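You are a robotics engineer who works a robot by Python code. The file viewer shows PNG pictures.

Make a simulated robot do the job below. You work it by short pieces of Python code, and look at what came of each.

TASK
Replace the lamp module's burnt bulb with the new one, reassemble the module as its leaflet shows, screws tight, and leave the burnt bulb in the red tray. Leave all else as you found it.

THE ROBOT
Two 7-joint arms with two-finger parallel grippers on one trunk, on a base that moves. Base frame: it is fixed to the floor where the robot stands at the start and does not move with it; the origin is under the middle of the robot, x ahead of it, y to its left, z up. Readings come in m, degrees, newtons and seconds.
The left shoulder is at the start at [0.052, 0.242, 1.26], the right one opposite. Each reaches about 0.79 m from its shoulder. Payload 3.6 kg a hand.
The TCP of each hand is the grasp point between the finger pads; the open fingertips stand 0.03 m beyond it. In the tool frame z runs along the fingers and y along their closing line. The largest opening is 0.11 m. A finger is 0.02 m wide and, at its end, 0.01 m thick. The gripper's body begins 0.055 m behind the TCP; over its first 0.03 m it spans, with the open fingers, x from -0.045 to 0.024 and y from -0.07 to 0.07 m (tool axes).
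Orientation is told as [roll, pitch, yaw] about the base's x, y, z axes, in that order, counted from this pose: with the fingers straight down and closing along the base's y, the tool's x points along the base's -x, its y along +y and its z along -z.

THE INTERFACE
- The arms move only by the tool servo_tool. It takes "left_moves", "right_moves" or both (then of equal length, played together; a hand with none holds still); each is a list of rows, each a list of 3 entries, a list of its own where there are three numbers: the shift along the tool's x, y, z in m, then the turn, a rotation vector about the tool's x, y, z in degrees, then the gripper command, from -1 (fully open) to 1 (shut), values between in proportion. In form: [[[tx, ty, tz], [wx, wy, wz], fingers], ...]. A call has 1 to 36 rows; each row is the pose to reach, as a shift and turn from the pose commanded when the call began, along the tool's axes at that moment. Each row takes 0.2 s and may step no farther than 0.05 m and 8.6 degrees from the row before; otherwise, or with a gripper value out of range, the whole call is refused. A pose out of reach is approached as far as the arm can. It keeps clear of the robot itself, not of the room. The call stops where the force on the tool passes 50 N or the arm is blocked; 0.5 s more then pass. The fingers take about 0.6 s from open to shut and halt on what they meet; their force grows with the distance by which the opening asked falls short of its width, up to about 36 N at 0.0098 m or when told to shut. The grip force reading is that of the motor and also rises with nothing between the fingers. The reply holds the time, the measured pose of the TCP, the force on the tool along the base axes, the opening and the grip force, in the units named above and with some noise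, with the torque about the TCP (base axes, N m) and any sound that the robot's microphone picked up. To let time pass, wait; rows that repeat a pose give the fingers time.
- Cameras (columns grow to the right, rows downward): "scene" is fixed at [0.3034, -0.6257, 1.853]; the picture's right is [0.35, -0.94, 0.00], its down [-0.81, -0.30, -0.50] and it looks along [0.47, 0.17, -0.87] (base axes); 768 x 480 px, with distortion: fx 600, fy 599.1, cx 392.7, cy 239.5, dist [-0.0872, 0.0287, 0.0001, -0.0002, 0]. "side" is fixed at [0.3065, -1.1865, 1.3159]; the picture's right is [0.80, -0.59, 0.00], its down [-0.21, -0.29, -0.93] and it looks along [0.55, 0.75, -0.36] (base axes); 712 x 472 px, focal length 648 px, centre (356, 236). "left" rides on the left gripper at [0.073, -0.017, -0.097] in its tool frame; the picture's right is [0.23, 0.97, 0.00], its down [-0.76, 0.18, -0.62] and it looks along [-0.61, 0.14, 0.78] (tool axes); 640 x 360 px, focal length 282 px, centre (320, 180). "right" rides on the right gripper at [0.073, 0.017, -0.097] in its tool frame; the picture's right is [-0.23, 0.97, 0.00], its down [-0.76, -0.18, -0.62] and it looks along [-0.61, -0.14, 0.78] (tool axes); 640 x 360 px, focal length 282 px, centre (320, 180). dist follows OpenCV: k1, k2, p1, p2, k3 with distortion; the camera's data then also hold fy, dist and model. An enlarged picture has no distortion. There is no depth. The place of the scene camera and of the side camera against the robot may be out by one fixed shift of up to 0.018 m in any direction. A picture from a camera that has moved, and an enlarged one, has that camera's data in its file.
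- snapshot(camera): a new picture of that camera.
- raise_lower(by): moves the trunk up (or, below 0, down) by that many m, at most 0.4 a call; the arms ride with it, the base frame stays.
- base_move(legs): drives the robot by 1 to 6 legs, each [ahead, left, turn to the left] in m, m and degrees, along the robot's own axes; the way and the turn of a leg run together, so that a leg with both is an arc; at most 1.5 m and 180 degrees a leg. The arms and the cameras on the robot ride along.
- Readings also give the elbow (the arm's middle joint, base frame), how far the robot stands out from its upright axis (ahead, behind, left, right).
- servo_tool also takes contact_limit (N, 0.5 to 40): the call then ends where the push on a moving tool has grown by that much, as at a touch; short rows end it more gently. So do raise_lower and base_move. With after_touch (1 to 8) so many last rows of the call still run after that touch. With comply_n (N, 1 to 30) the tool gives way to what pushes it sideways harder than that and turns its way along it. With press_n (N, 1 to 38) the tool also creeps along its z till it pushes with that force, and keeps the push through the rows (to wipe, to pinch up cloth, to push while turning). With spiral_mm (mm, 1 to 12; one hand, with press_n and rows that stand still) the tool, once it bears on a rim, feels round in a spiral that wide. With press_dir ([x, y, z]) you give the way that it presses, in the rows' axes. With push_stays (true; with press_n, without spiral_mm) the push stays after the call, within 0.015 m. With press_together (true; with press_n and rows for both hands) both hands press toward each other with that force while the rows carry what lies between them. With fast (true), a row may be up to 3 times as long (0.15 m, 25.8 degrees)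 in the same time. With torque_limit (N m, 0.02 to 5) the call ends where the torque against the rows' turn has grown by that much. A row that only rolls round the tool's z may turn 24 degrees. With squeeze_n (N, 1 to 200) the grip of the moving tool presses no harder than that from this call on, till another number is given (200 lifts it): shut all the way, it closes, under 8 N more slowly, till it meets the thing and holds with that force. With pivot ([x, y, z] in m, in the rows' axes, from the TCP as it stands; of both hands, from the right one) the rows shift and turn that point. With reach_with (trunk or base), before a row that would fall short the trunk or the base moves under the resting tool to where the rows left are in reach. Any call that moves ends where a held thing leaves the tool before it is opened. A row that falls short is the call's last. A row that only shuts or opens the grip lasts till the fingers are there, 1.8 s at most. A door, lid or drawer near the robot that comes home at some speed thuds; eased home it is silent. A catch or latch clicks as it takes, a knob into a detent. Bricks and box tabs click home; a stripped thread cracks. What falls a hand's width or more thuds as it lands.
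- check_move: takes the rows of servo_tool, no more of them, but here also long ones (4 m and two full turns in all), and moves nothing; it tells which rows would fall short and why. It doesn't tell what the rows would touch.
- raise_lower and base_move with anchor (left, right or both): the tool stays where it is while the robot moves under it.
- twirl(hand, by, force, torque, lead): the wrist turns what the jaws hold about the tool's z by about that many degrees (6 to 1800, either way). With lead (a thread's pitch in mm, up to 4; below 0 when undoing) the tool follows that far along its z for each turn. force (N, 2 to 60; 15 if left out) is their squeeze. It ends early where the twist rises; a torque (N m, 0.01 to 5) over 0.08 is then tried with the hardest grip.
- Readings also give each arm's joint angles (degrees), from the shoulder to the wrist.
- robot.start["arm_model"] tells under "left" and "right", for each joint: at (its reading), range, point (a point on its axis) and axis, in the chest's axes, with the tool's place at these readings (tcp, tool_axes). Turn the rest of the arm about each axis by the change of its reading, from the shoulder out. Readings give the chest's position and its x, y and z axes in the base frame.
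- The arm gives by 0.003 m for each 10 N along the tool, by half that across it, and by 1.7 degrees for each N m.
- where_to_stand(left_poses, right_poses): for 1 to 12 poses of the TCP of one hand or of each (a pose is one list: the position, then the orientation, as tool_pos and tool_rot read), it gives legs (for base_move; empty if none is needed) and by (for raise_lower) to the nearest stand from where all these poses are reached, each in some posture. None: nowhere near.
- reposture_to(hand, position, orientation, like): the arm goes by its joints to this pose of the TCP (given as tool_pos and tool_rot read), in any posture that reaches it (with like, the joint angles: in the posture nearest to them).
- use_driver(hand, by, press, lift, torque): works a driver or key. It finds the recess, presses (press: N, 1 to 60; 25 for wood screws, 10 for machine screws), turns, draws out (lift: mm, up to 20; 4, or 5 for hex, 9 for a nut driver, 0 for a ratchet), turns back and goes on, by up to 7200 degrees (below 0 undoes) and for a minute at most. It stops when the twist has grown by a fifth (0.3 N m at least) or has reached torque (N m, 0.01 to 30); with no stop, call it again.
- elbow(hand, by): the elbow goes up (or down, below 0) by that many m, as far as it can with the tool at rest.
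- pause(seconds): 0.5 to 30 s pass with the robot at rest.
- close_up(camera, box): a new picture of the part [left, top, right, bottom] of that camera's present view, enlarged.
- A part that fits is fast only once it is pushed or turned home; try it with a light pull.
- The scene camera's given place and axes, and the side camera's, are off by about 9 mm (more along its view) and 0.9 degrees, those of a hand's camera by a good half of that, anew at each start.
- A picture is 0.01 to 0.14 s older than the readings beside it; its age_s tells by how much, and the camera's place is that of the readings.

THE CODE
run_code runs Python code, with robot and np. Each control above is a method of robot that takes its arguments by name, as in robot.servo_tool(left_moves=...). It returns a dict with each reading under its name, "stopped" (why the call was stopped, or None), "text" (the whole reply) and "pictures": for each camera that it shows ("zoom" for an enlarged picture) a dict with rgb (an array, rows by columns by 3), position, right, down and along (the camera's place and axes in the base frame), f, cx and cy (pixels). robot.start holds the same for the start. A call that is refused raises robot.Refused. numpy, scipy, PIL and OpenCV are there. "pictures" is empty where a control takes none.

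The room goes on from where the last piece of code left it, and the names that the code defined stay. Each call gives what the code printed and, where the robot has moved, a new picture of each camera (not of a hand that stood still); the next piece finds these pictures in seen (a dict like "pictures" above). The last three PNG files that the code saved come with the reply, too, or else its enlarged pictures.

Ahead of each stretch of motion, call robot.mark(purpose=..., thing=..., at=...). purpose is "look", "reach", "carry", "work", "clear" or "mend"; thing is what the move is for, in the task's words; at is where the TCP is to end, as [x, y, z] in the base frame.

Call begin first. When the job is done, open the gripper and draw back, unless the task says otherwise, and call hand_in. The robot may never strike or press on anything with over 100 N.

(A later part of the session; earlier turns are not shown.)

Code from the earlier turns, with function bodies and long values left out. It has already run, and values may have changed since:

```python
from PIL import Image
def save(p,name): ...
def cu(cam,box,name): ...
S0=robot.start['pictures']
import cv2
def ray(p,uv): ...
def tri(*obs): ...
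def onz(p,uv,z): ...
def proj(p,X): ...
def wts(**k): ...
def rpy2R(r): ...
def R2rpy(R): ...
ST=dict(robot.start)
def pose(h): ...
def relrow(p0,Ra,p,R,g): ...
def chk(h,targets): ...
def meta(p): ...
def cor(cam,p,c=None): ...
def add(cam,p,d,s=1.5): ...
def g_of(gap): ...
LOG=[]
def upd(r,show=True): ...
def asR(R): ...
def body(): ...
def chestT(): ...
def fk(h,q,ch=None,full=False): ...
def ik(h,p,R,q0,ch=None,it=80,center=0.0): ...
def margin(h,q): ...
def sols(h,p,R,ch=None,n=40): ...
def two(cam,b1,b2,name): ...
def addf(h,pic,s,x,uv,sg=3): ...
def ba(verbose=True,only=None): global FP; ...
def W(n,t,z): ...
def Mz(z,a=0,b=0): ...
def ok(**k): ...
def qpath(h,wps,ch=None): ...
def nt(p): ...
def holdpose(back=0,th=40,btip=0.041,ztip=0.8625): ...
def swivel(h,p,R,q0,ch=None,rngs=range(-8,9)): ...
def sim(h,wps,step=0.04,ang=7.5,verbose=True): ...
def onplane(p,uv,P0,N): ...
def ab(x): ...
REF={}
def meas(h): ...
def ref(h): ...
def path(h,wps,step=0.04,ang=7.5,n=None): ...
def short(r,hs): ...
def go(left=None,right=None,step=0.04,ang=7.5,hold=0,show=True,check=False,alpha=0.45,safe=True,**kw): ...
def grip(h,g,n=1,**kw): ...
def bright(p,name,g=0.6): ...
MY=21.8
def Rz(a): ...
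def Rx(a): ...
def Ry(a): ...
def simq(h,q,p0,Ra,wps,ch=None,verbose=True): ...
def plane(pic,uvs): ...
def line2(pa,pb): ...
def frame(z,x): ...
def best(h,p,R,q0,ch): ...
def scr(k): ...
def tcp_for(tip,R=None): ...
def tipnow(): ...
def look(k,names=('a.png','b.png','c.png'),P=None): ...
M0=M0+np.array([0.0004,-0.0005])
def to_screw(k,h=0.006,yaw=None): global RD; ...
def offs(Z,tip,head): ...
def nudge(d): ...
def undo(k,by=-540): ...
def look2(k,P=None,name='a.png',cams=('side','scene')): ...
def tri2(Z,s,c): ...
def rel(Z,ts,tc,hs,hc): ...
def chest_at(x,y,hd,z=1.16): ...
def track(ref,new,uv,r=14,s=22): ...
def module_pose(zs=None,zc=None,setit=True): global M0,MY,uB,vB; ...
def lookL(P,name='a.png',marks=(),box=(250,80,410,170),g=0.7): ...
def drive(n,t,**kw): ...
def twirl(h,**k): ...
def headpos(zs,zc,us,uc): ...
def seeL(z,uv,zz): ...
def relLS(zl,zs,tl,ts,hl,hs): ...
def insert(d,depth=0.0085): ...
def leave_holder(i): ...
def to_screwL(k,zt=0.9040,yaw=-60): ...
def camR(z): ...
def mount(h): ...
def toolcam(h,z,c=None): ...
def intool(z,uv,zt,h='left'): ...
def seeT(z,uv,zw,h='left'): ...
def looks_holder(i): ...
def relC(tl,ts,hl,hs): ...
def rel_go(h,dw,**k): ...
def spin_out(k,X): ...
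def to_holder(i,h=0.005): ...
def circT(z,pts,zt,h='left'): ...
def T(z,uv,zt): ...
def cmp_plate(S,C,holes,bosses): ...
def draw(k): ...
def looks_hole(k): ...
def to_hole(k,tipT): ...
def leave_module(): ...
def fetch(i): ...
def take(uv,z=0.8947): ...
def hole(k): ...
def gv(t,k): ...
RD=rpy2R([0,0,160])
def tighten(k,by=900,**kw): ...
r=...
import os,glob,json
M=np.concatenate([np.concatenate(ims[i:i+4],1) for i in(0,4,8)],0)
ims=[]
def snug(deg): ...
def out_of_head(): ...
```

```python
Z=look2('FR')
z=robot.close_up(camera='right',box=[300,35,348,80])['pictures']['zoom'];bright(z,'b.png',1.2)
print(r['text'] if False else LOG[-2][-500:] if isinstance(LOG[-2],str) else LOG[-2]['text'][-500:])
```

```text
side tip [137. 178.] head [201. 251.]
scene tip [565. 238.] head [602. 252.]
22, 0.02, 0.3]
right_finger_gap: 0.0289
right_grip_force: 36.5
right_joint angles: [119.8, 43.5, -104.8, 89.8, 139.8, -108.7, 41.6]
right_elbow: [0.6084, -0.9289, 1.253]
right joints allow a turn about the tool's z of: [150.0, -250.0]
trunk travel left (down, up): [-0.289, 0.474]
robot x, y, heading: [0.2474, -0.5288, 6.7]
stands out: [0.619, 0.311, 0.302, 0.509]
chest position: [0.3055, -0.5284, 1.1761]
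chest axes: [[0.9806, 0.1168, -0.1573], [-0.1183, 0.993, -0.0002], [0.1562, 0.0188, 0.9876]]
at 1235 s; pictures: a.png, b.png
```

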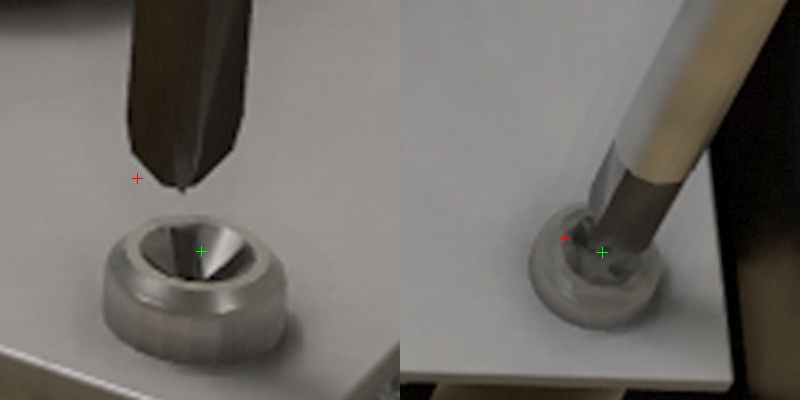

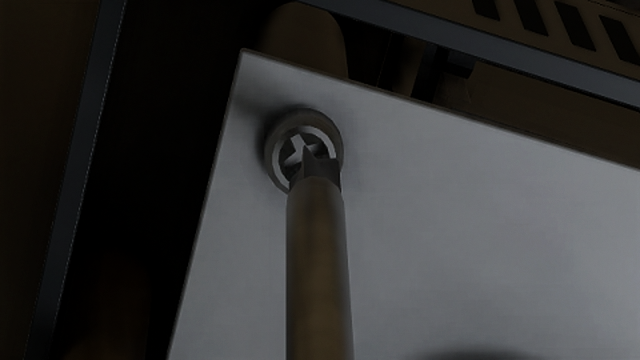

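```python
def to_screw2(k,yaw=160,h=0.0075):
    global RD
    y0=ST['right_tool_rot'][2];dy=(yaw-y0+180)%360-180;t0=tipnow();P=scr(k)
    Rn=lambda f: rpy2R([0,0,y0+f*dy]);RD=Rn(1)
    w=[(tcp_for([t0[0],t0[1],0.925],Rn(0.05)),Rn(0.05),None),(tcp_for(np.r_[(t0+0.2*(P-t0))[:2],0.935],Rn(0.25)),Rn(0.25),None),(tcp_for(np.r_[(t0+0.8*(P-t0))[:2],0.935],Rn(0.85)),Rn(0.85),None),(tcp_for([P[0],P[1],0.924]),RD,None),(tcp_for(P+[0,0,h]),RD,None)]
    go(right=w,step=0.012,ang=7.5)
    print('tip-head',tipnow()-P)
    return look2(k,scr(k)+[0,0,0.001])
Z=to_screw2('BL')
```

```text
t 1239.4 
   right [0.8574, -0.6339, 1.0828] [-0.1, -0.1, 159.7] F [0.4, -0.8, -0.4] T [-0.02, -0.02, 0.02] gap 0.0289 35.6 q [102, 24, -75, 68, 136, -134, -59] elbz 1.1978
tip-head [0.0015 0.0001 0.0092]
side tip [225. 116.] head [201. 252.]
scene tip [623. 182.] head [602. 252.]
at 1239 s; pictures: scene, right, side, a.png
```

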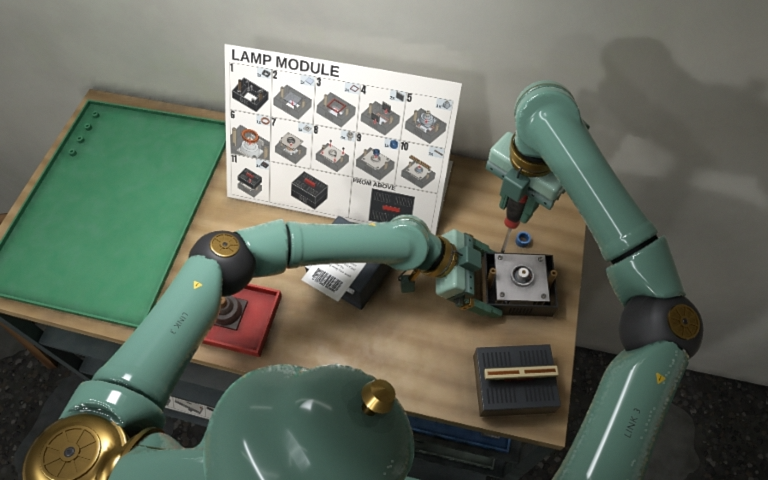

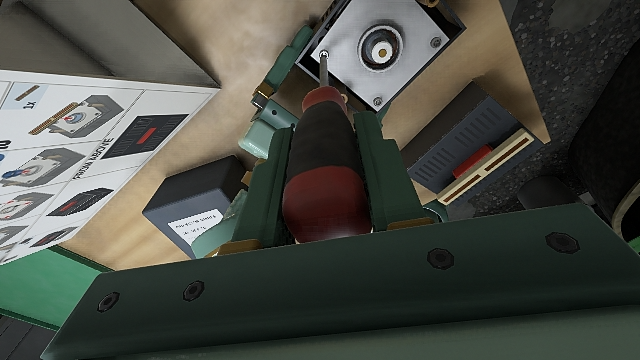

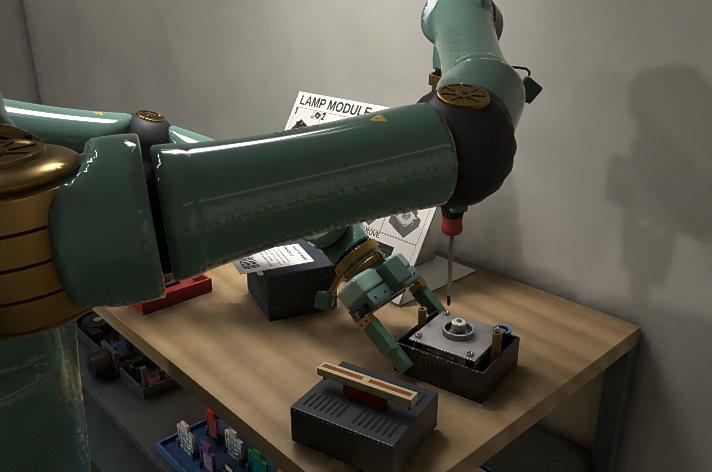

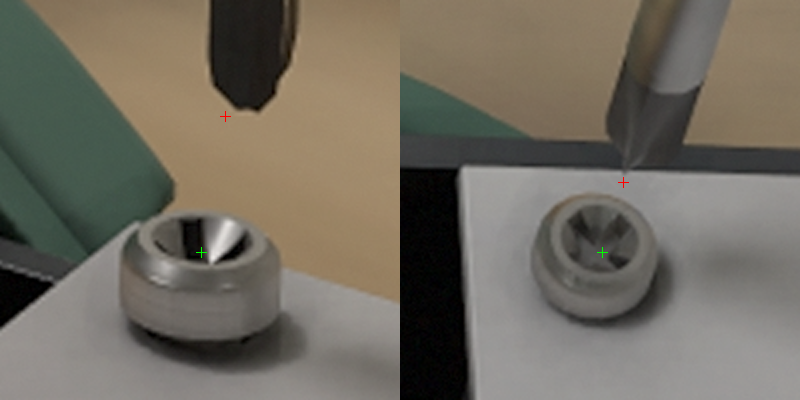

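```python
d=rel(Z,(249,107),(634,162),(201,241),(599,238))
nudge([-0.85*d[0],-0.85*d[1],0.006-d[2]])
Z=look2('BL',scr('BL')+[0,0,0.001])
```

```text
tip-head [ 0.0025 -0.0007  0.008 ] [0.0001, 0.0001] [0.0002, 0.0002] TIP [0.0033 0.001  0.1704] head [0.0368 0.0363 0.9043]
nudged [-0.0023  0.0003 -0.0022]
side tip [190. 160.] head [201. 252.]
scene tip [606. 221.] head [602. 252.]
at 1240 s; pictures: scene, side, a.png
```

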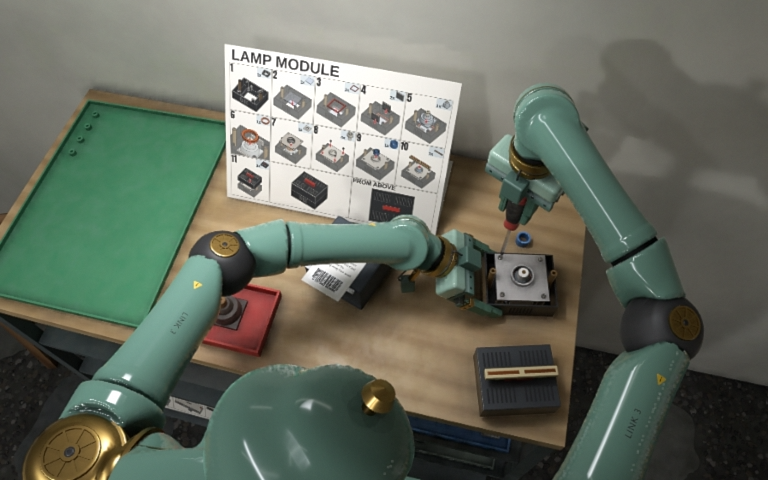

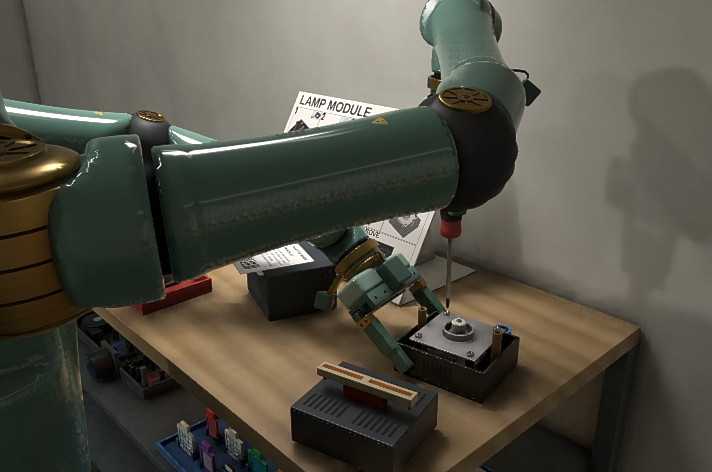

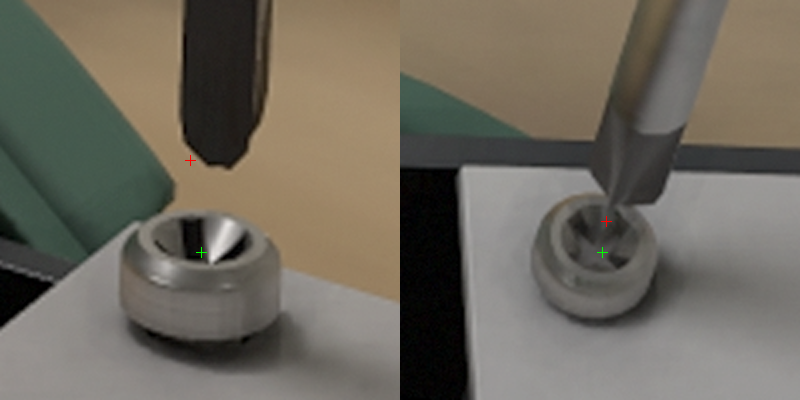

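```python
d=rel(Z,(220,163),(617,197),(201,241),(599,238))
if np.hypot(*d[:2])<0.0017:
    r=tighten('BL',by=1000,torque=0.37);Z=look2('BL')
```

```text
tip-head [ 0.001  -0.0003  0.0048] [0.0002, 0.0002] [0.0002, 0.0002] TIP [0.004  0.0006 0.1714] head [0.0368 0.0363 0.9043]
t 1298.5 STOP: the twist has grown
   left [0.816, -0.6208, 0.8825] [-0.1, -49.7, -72.5] F [-1.1, -0.3, 0.3] T [0.22, -0.08, -0.06] gap 0.1037 36.0 q [88, 1, -106, 64, 122, -28, -27] elbz 1.1001
   right [0.8571, -0.6351, 1.0699] [0.3, -1.0, 30.1] F [0.1, -0.2, 0.1] T [-0.05, 0.02, 0.01] gap 0.0289 36.4 q [119, 25, -106, 70, 142, -105, 52] elbz 1.2575
  > turned: 923.0
  > stopped: the twist has grown
tip-head [ 0.0004  0.0029 -0.0037]
turned: 923.0
stopped: the twist has grown
side tip [169. 288.] head [202. 252.]
scene tip [558. 260.] head [601. 252.]
at 1299 s; pictures: scene, right, side, a.png
```

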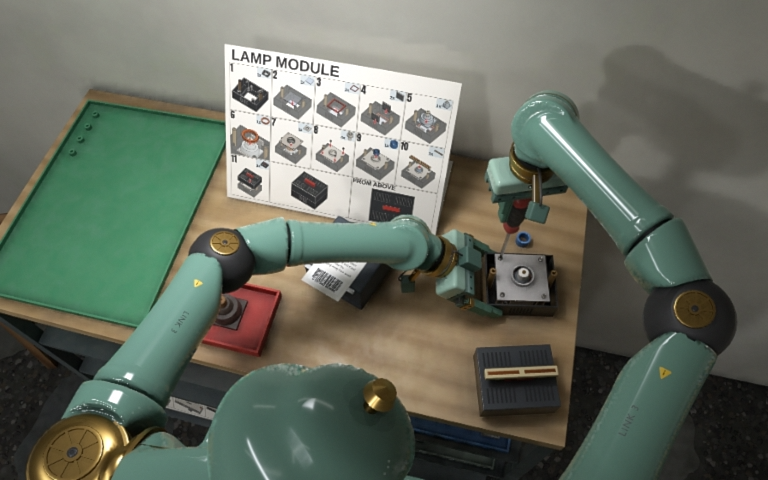

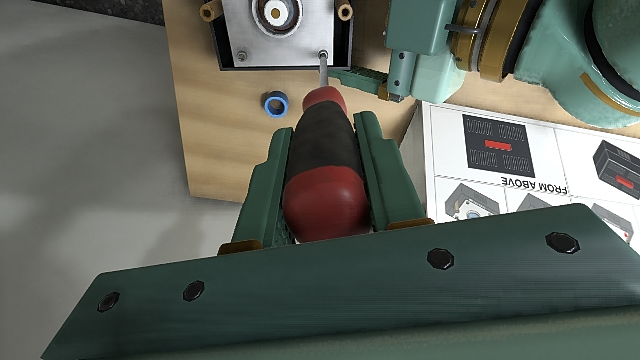

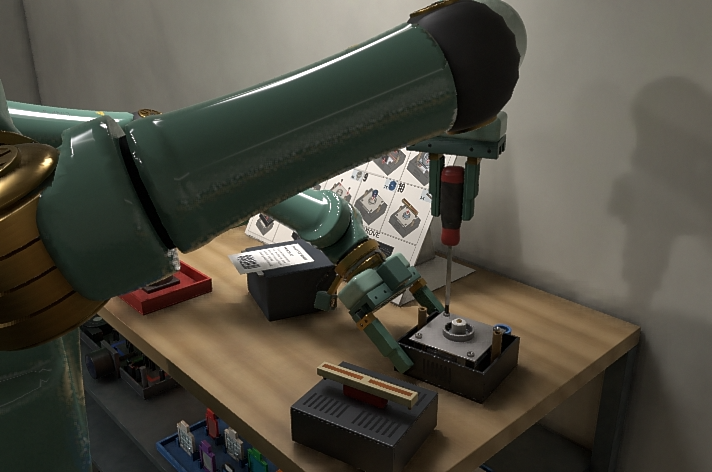

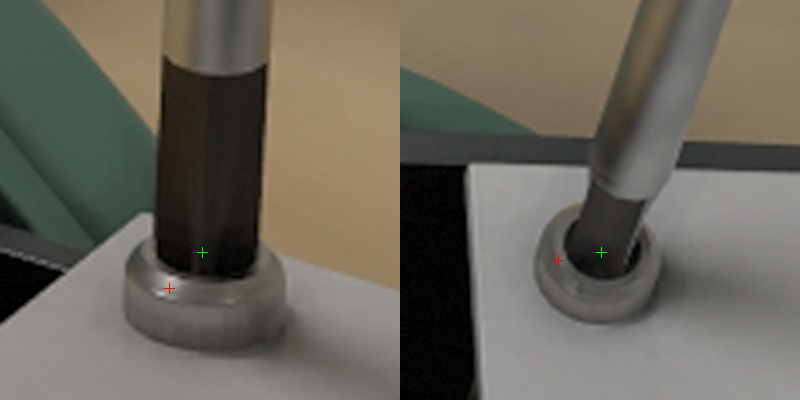

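```python
fs=sorted(os.listdir('pics'));L=[]
for f in fs:
    if f.endswith('_zoom.json') and int(f[:3])>690:
        j=json.load(open('pics/'+f));ff=j.get('f')
        if ff and ff>6500 and abs(j['position'][1]+1.1865)<0.01: L.append(f[:3])
print(L)
def crop(i,cx,cy,w=48):
    im=np.array(Image.open('pics/%s_zoom.png'%i).convert('RGB')).astype(float)[cy-45:cy+55,cx-w:cx+w]
    g=im.mean(2);lo,hi=np.percentile(g[45:],1),np.percentile(g[45:],99)
    return cv2.resize((255*np.clip((im-lo*0.5)/(hi*1.1-lo*0.5),0,1)).astype(np.uint8),None,fx=4,fy=4,interpolation=cv2.INTER_CUBIC)
ims=[]
for i in['210']+L[-2:]:
    j=json.load(open('pics/%s_zoom.json'%i));ims.append(crop(i,356,287))
Image.fromarray(np.concatenate(ims,1)).save('a.png')
```

```text
['696', '700', '704', '708']
at 1299 s; pictures: a.png
```

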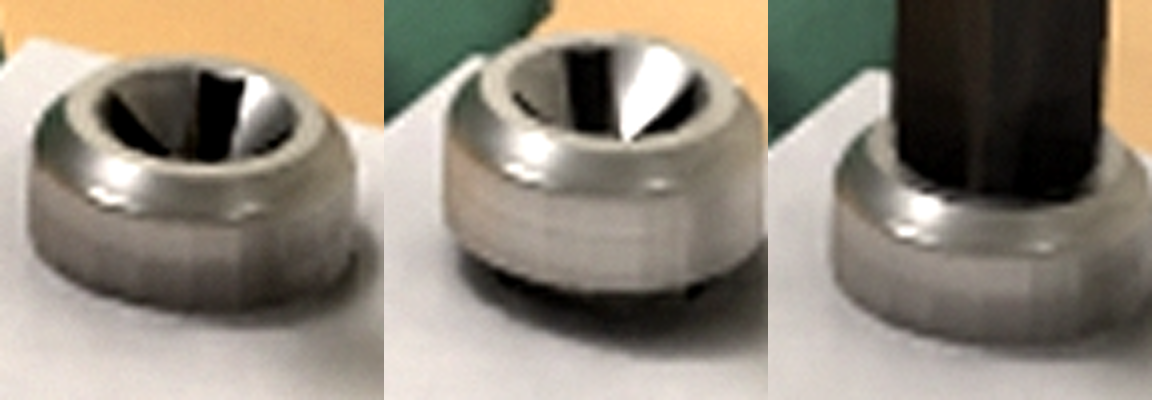

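```python
robot.mark(purpose='reach',thing='screw BR',at=list(tcp_for(scr('BR')+[0,0,0.007])))
r=robot.servo_tool(right_moves=[[[0,0,-0.003],[0,0,0],1.0],[[0,0,-0.009],[0,0,0],1.0]]);upd(r,False);REF.clear()
TIP=np.array([0.003,0.001,0.1706])
Z=to_screw2('BR')
```

```text
t 1303.8 
   right [0.8767, -0.6999, 1.0816] [0.2, 0.1, 160.0] F [0.0, -0.7, -0.8] T [-0.01, 0.0, 0.0] gap 0.0289 35.7 q [101, 29, -71, 65, 136, -138, -65] elbz 1.1868
tip-head [0.0009 0.0016 0.008 ]
side tip [200. 121.] head [201. 251.]
scene tip [603. 191.] head [601. 252.]
at 1304 s; pictures: scene, right, side, a.png
```

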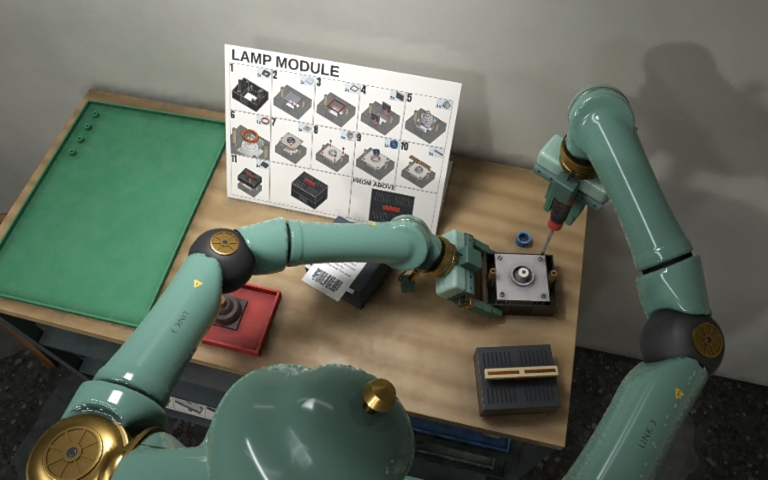

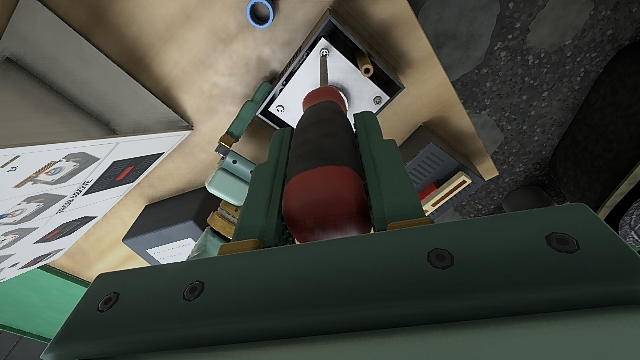

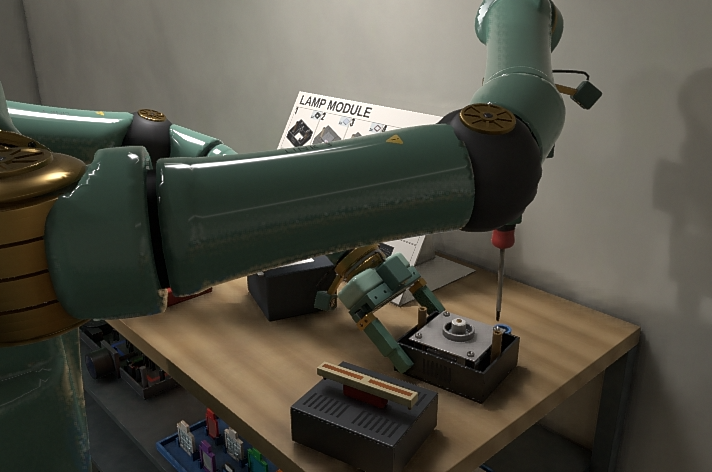

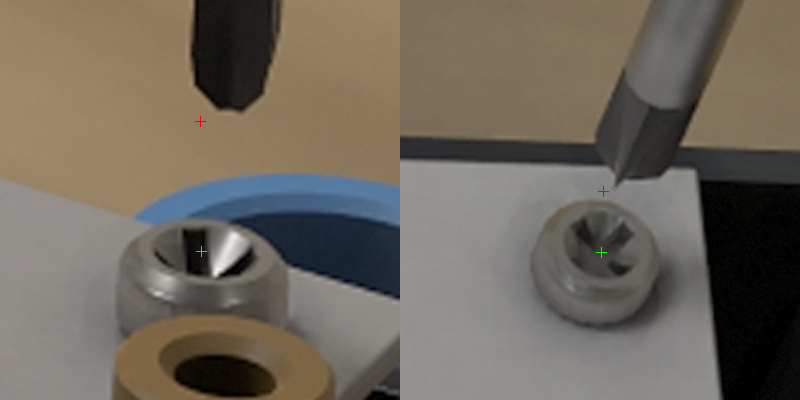

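```python
d=rel(Z,(228,107),(624,173),(203,251),(602,244))
nudge([-0.9*d[0],-0.9*d[1],0.006-d[2]])
Z=look2('BR',scr('BR')+[0,0,0.001])
```

```text
tip-head [0.0016 0.0005 0.0081] [0.0002, 0.0002] [0.0002, 0.0002] TIP [0.0045 0.0014 0.1697] head [ 0.0366 -0.036   0.9038]
nudged [-0.0011 -0.0014 -0.0023]
side tip [203. 175.] head [201. 251.]
scene tip [612. 224.] head [601. 252.]
at 1304 s; pictures: scene, side, a.png
```

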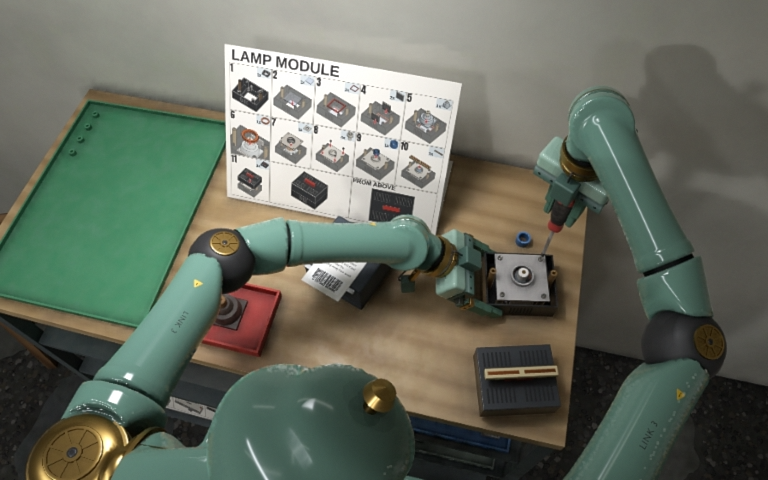

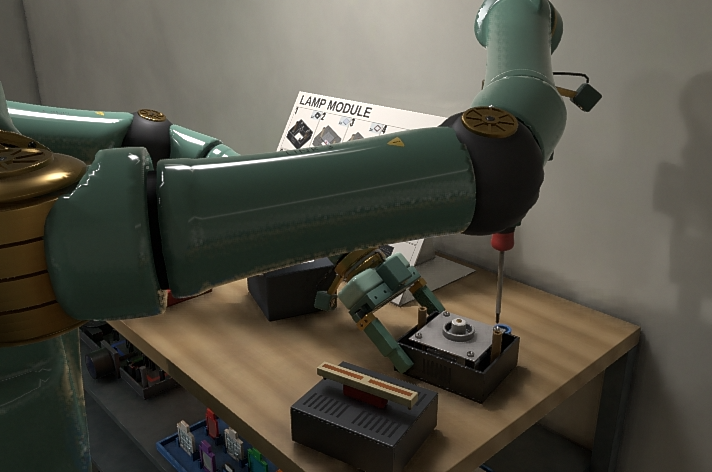

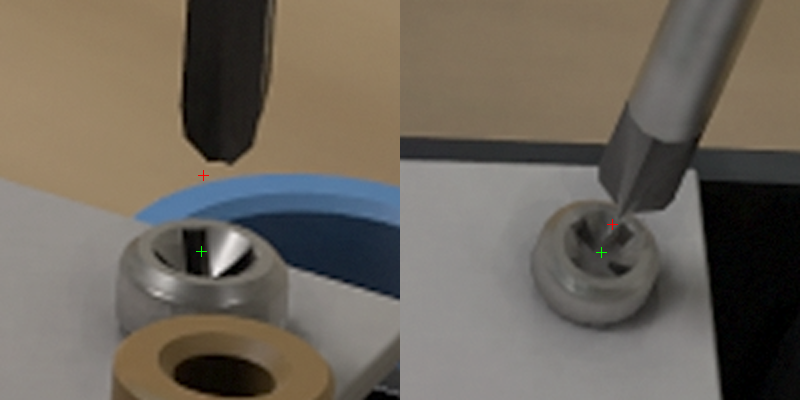

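```python
d=rel(Z,(220,159),(627,205),(203,251),(602,244))
if np.hypot(*d[:2])<0.0017:
    r=tighten('BR',by=1000,torque=0.36);Z=look2('BR')
```

```text
tip-head [ 0.0003 -0.0005  0.0058] [0.0003, 0.0003] [0.0002, 0.0002] TIP [0.0042 0.0011 0.1696] head [ 0.0366 -0.036   0.9038]
t 1353.2 STOP: the twist has grown
   left [0.8157, -0.6205, 0.8824] [-0.1, -49.9, -72.8] F [0.9, -1.4, 0.2] T [0.16, -0.01, 0.03] gap 0.1037 35.4 q [89, 1, -106, 64, 121, -28, -27] elbz 1.1009
   right [0.878, -0.7029, 1.07] [-0.4, -1.3, 43.0] F [0.8, 0.3, 2.1] T [-0.01, -0.04, -0.01] gap 0.0289 36.3 q [114, 32, -97, 68, 138, -114, 36] elbz 1.2306
  > turned: 636.0
  > stopped: the twist has grown
tip-head [ 0.0004  0.0017 -0.0036]
turned: 636.0
stopped: the twist has grown
side tip [179. 296.] head [202. 252.]
scene tip [571. 262.] head [602. 251.]
at 1353 s; pictures: scene, right, side, a.png
```

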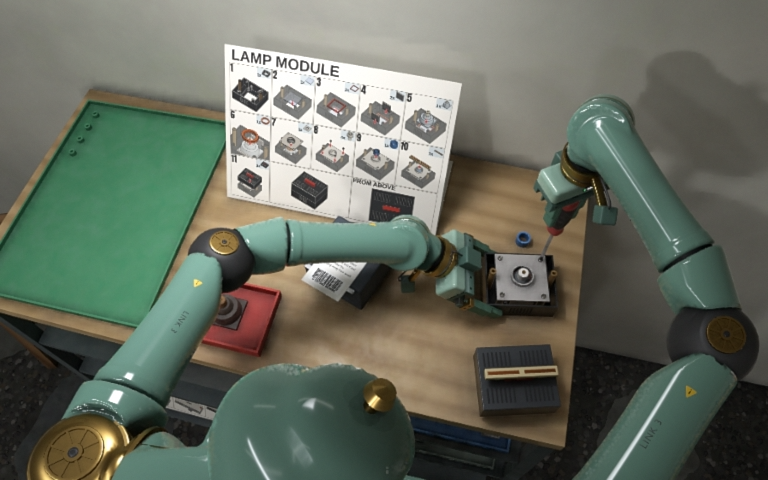

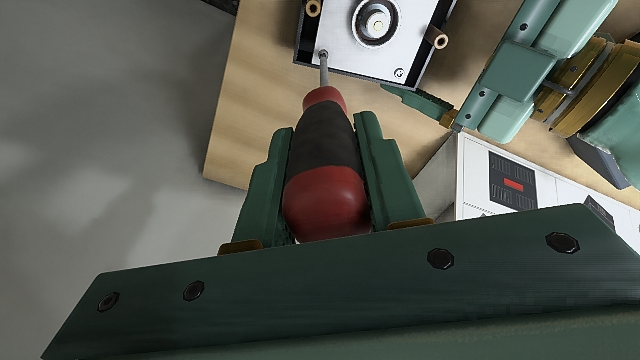

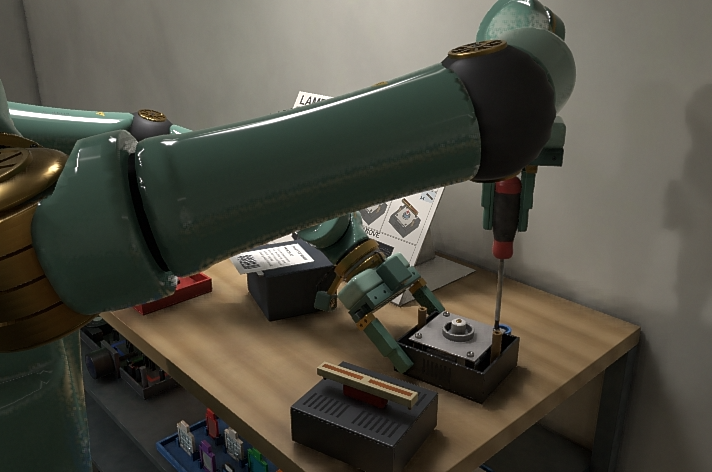

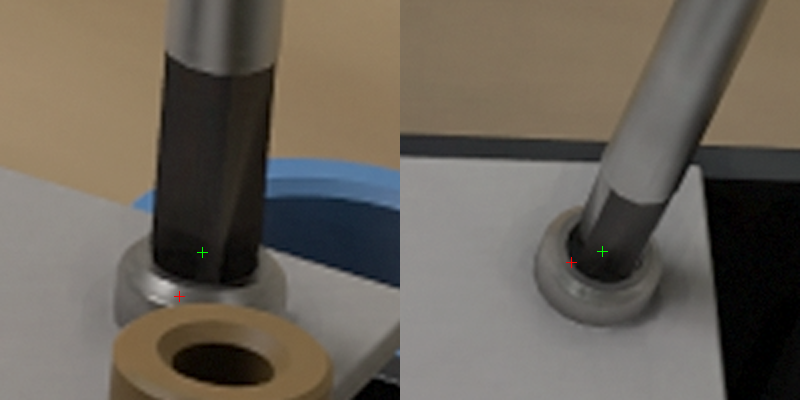

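```python
robot.mark(purpose='reach',thing='screw FL',at=list(tcp_for(scr('FL')+[0,0,0.007])))
r=robot.servo_tool(right_moves=[[[0,0,-0.003],[0,0,0],1.0],[[0,0,-0.009],[0,0,0],1.0]]);upd(r,False);REF.clear()
TIP=np.array([0.004,0.001,0.170])
Z=to_screw2('FL')
```

```text
t 1358.2 
   right [0.7841, -0.654, 1.0816] [0.0, -0.1, 159.6] F [0.3, -1.1, -1.0] T [0.01, 0.01, -0.01] gap 0.0289 35.9 q [101, 35, -73, 93, 144, -137, -42] elbz 1.1837
tip-head [-0.0009  0.0007  0.0086]
side tip [184. 126.] head [201. 251.]
scene tip [606. 215.] head [601. 252.]
at 1358 s; pictures: scene, right, side, a.png
```

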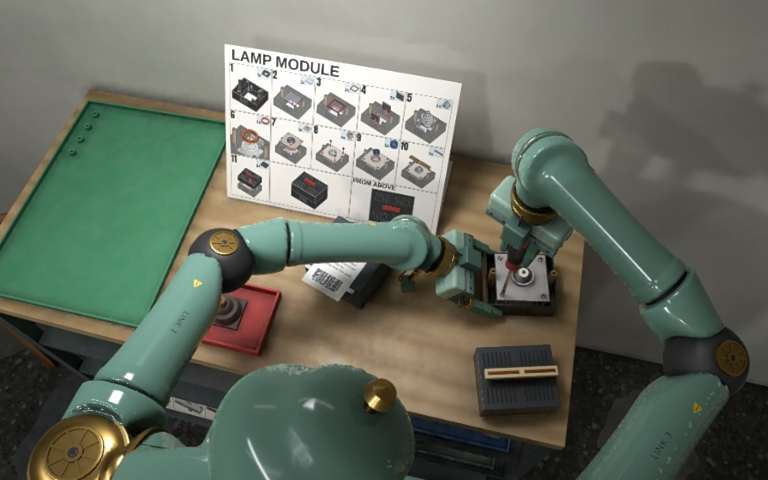

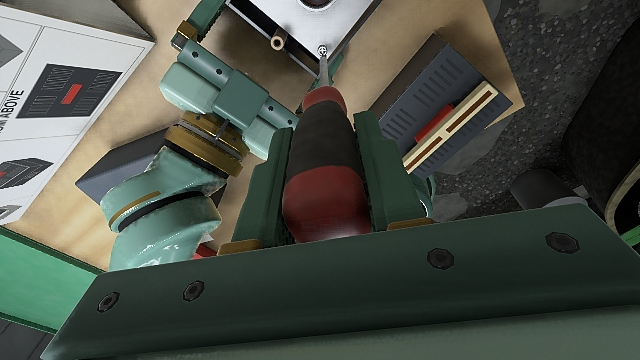

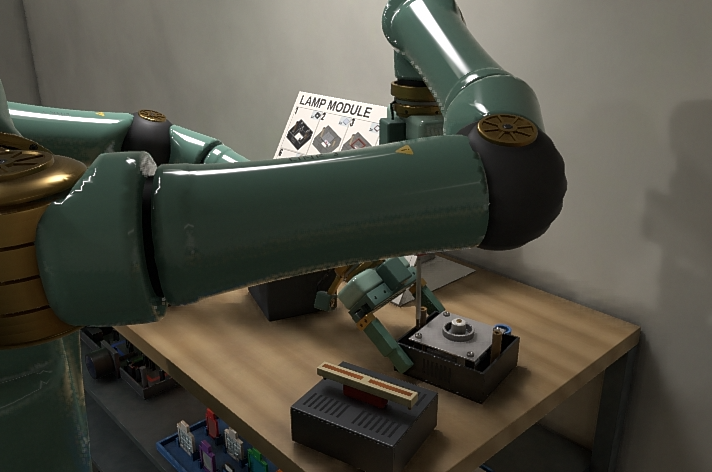

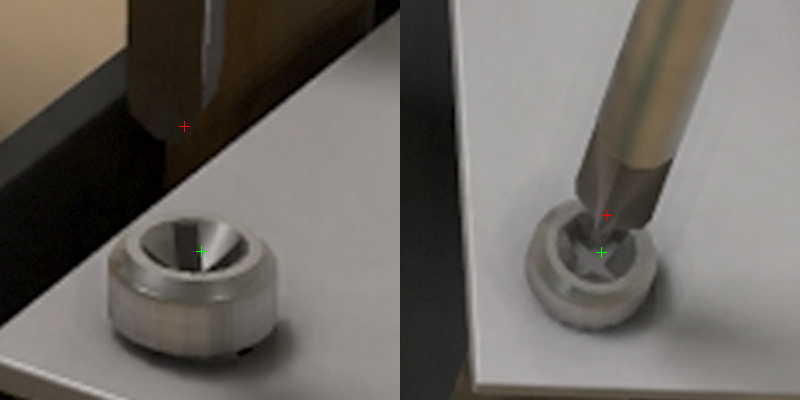

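```python
d=rel(Z,(170,136),(605,222),(194,245),(597,247))
if np.hypot(*d[:2])>0.0014:
    nudge([-0.9*d[0],-0.9*d[1],0.006-d[2]])
    Z=look2('FL',scr('FL')+[0,0,0.001])
```

```text
tip-head [-0.0016  0.0003  0.0071] [0.0002, 0.0002] [0.0001, 0.0001] TIP [0.0034 0.0012 0.1703] head [-0.0358  0.0364  0.9042]
nudged [ 0.0013 -0.0014 -0.0027]
side tip [219. 173.] head [201. 251.]
scene tip [624. 222.] head [601. 252.]
at 1359 s; pictures: scene, side, a.png
```

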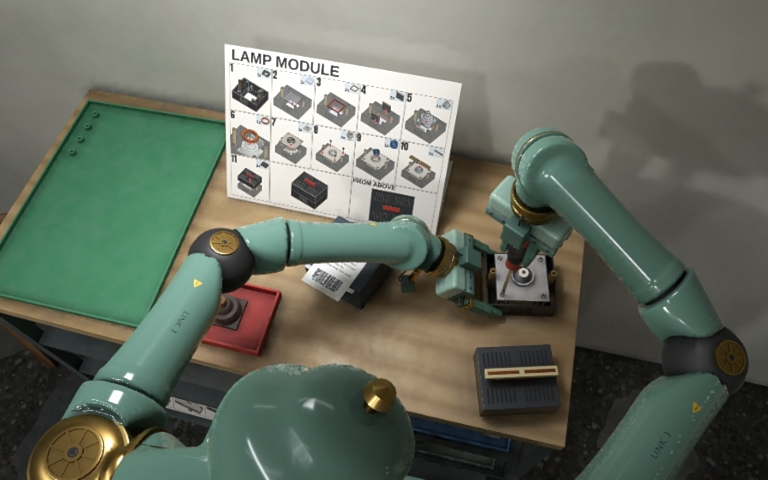

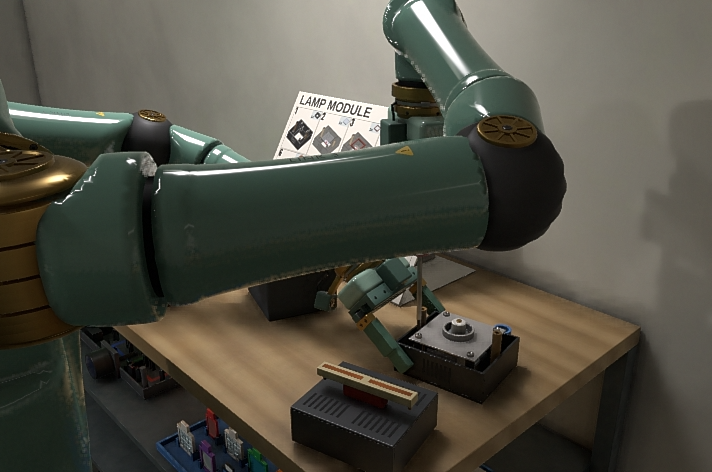

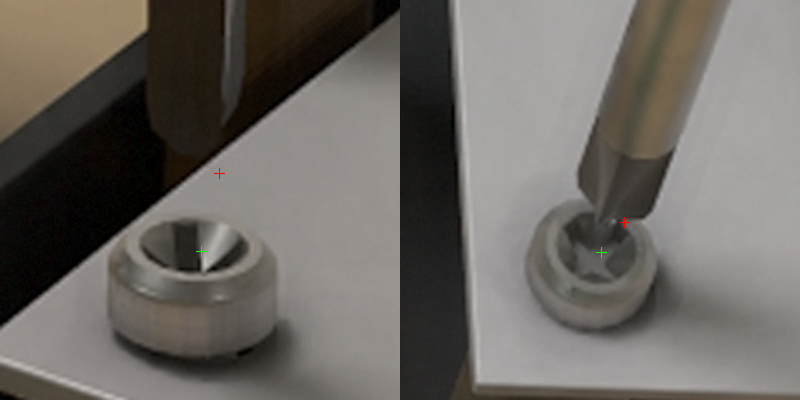

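```python
d=rel(Z,(190,151),(607,213),(194,245),(597,247))
if np.hypot(*d[:2])<0.0017:
    r=tighten('FL',by=1000,torque=0.36);Z=look2('FL')
```

```text
tip-head [-0.0001  0.0003  0.0057] [0.0002, 0.0002] [0.0001, 0.0001] TIP [ 0.003  -0.0002  0.169 ] head [-0.0358  0.0364  0.9042]
t 1405.9 STOP: the twist has grown
   left [0.8157, -0.6205, 0.8825] [0.0, -49.6, -72.7] F [-1.0, -0.9, 1.0] T [0.27, -0.08, 0.01] gap 0.1037 36.2 q [89, 1, -106, 64, 121, -28, -27] elbz 1.1025
   right [0.7874, -0.6558, 1.0688] [-0.3, -1.8, 35.6] F [-0.6, -0.8, -1.6] T [0.01, -0.02, -0.02] gap 0.0289 36.3 q [124, 36, -108, 95, 140, -101, 57] elbz 1.2707
  > turned: 660.0
  > stopped: the twist has grown
tip-head [ 0.0003  0.002  -0.0042]
turned: 660.0
stopped: the twist has grown
side tip [178. 304.] head [201. 252.]
scene tip [567. 264.] head [602. 252.]
at 1406 s; pictures: scene, right, side, a.png
```

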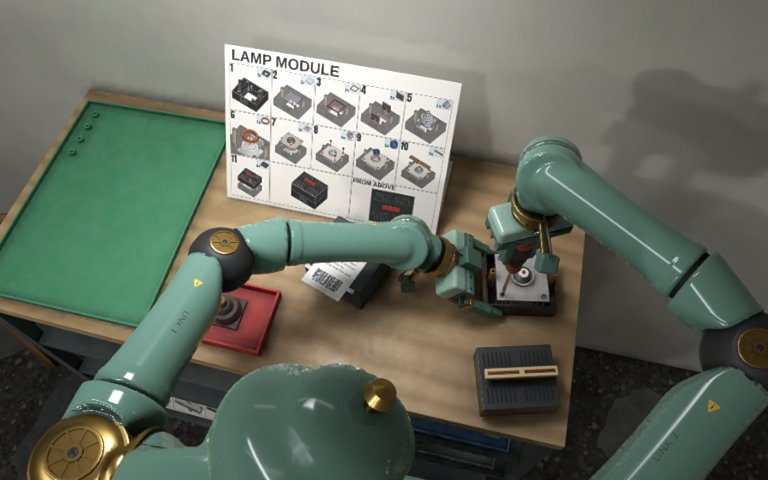

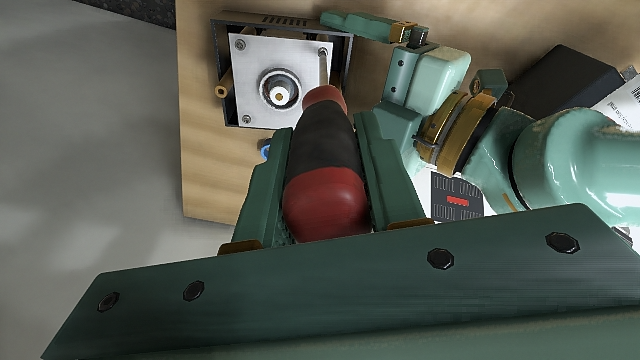

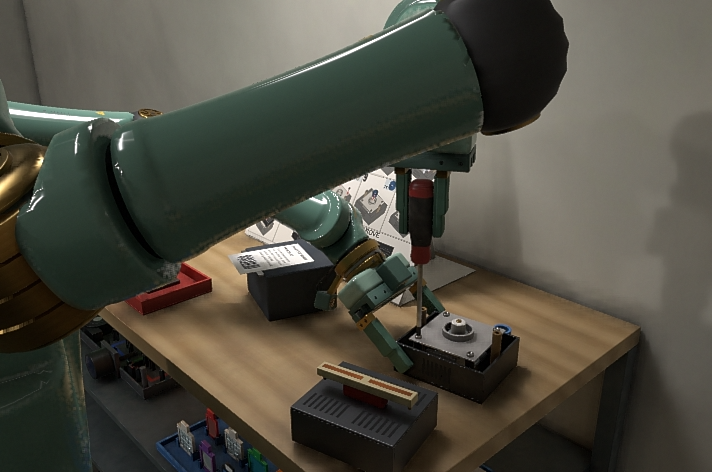

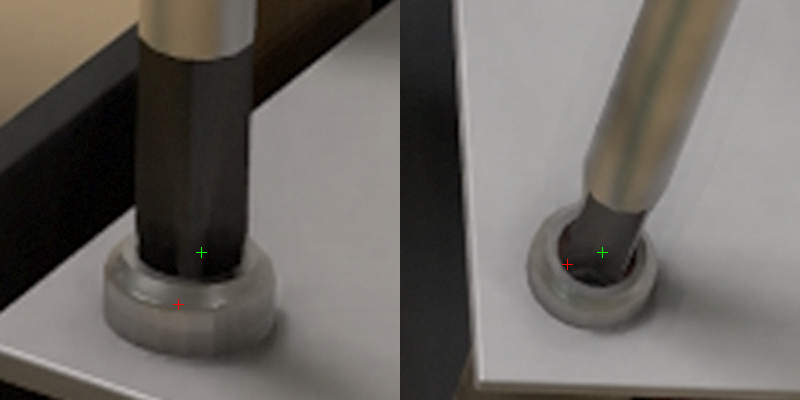

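```python
def sidezoom(P):
    u,v=proj(cor('side',S0['side']),P+[0,0,0.004]);box=[int(u-30),int(v-20),int(u+30),int(v-20)+40]
    z=robot.close_up(camera='side',box=box)['pictures']['zoom'];return z
def crop2(im,cx,cy,w=56):
    im=im.astype(float)[cy-40:cy+60,cx-w:cx+w];g=im.mean(2);lo,hi=np.percentile(g[45:],1),np.percentile(g[45:],99)
    return cv2.resize((255*np.clip((im-lo*0.5)/(hi*1.1-lo*0.5),0,1)).astype(np.uint8),None,fx=3,fy=3,interpolation=cv2.INTER_CUBIC)
top=[];bot=[]
for k,i,c in[('FR','180',(358,283)),('BR','193',(355,270)),('BL','210',(356,273)),('FL','217',(354,281))]:
    top.append(crop2(np.array(Image.open('pics/%s_zoom.png'%i).convert('RGB')),*c))
    z=sidezoom(scr(k));u,v=proj(cor('side',z),scr(k));bot.append(crop2(z['rgb'],int(u),int(v)))
Image.fromarray(np.concatenate([np.concatenate(top,1),np.concatenate(bot,1)],0)).save('a.png')
```

```text
at 1406 s; pictures: a.png
```

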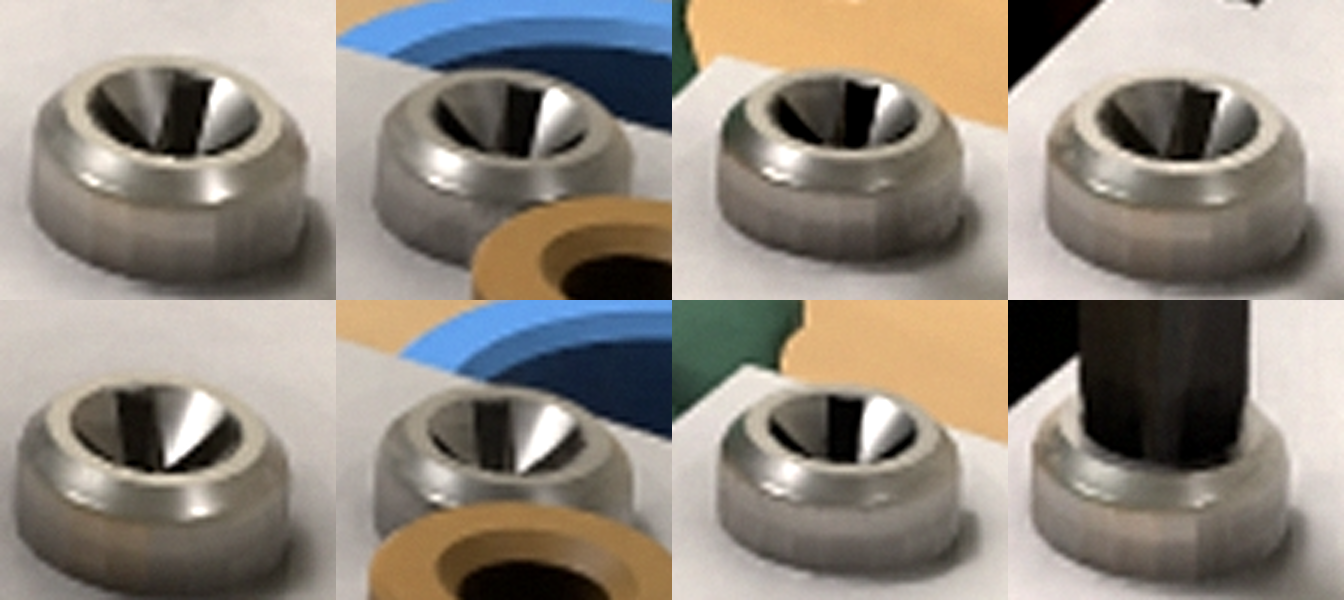

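```python
from scipy.ndimage import map_coordinates, gaussian_filter
from scipy.optimize import least_squares
def loadpic(i):
    j=json.load(open('pics/%s_zoom.json'%i));j={k:(np.array(v) if isinstance(v,list) else v) for k,v in j.items()};j['rgb']=np.array(Image.open('pics/%s_zoom.png'%i).convert('RGB'));return j
def edges(g,cam,c,z,r,angs,span,sign):
    out=[];vd=(c[:2]-cam['position'][:2]);a0=np.arctan2(vd[1],vd[0])
    for a in np.radians(angs):
        e=np.array([np.cos(a0+a),np.sin(a0+a),0]);t=np.array([-e[1],e[0],0]);P=np.r_[c[:2],z]+r*e
        u=proj(cam,P);tt=proj(cam,P+1e-4*t)-u;n=np.array([tt[1],-tt[0]]);n/=np.linalg.norm(n)
        if n@(proj(cam,P+1e-4*e)-u)<0:n=-n
        s=np.arange(-span,span+.01,0.25);pr=map_coordinates(g,[u[1]+s*n[1],u[0]+s*n[0]],order=3,prefilter=False);d=sign*np.gradient(pr);k=d.argmax()
        if 0<k<len(s)-1:
            dd=0.5*(d[k-1]-d[k+1])/(d[k-1]-2*d[k]+d[k+1]);out.append((a0+a,u+(s[k]+0.25*dd)*n,n,d[k]))
    return out
def fithead(z,uv,dbg=None):
    cam=cor('side',z);g=gaussian_filter(z['rgb'].astype(float).mean(2),0.6);c=onz(cam,uv,0.903);r=0.0032
    for it,span in enumerate((4,3,2)):
        E=edges(g,cam,c,0.903,r,list(range(-70,-30,3))+list(range(-20,30,3))+list(range(50,300,3)),span,+1);E=[e for e in E if e[3]>1.5]
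        f=lambda x:[(proj(cam,np.array([x[0]+x[2]*np.cos(a),x[1]+x[2]*np.sin(a),0.903]))-u)@n for a,u,n,w in E]
        s=least_squares(f,[c[0],c[1],r],loss='soft_l1',f_scale=0.3,x_scale=1e-4);c=np.r_[s.x[:2],0.903];r=s.x[2]
    zb=0.8991
    for span in(4,2.5):
        B=edges(g,cam,c,zb,0.00475,range(115,185,2),span,+1)
        f=lambda x:[(proj(cam,np.array([c[0]+0.00475*np.cos(a),c[1]+0.00475*np.sin(a),x[0]]))-u)@n for a,u,n,w in B]
        s2=least_squares(f,[zb],loss='soft_l1',f_scale=0.3,x_scale=1e-4);zb=s2.x[0]
    if dbg is not None:
        u0=proj(cam,c).astype(int)-[56,40];im=cv2.resize((255*(z['rgb'][u0[1]:u0[1]+100,u0[0]:u0[0]+112]/255.)**0.6).astype(np.uint8),None,fx=3,fy=3,interpolation=cv2.INTER_CUBIC)
        for a,u,n,w in E+B: cv2.circle(im,tuple(int(round(x)) for x in (u-u0)*3+1),0,(255,0,0),1)
        dbg.append(im)
    return round((0.903-zb)*1000,3),round(r*1000,2),len(E),len(B),round(float(np.std(s2.fun)),2)
dbg=[]
for k,i,c in[('FR','180',(359,280)),('BL','201',(356,270)),('BL','210',(356,270)),('FL','217',(356,280))]:
    print('orig',k,fithead(loadpic(i),c,dbg))
for k in('FR','BL','FR','BL'):
    z=sidezoom(scr(k));u=proj(cor('side',z),scr(k));print('now',k,fithead(z,u+[-3 if k=='FR' else 0,0],dbg))
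Image.fromarray(np.concatenate([np.concatenate(dbg[:4],1),np.concatenate(dbg[4:],1)],0)).save('a.png')
```

```text
orig FR (np.float64(3.768), np.float64(2.87), 102, 33, 0.5)
orig BL (np.float64(3.775), np.float64(2.83), 104, 35, 0.27)
orig BL (np.float64(3.776), np.float64(2.84), 104, 35, 0.28)
orig FL (np.float64(3.799), np.float64(2.86), 106, 35, 0.51)
now FR (np.float64(3.669), np.float64(2.87), 103, 35, 0.58)
now BL (np.float64(3.703), np.float64(2.83), 104, 35, 0.5)
now FR (np.float64(3.669), np.float64(2.87), 101, 35, 0.57)
now BL (np.float64(3.699), np.float64(2.83), 104, 35, 0.49)
at 1406 s; pictures: a.png
```

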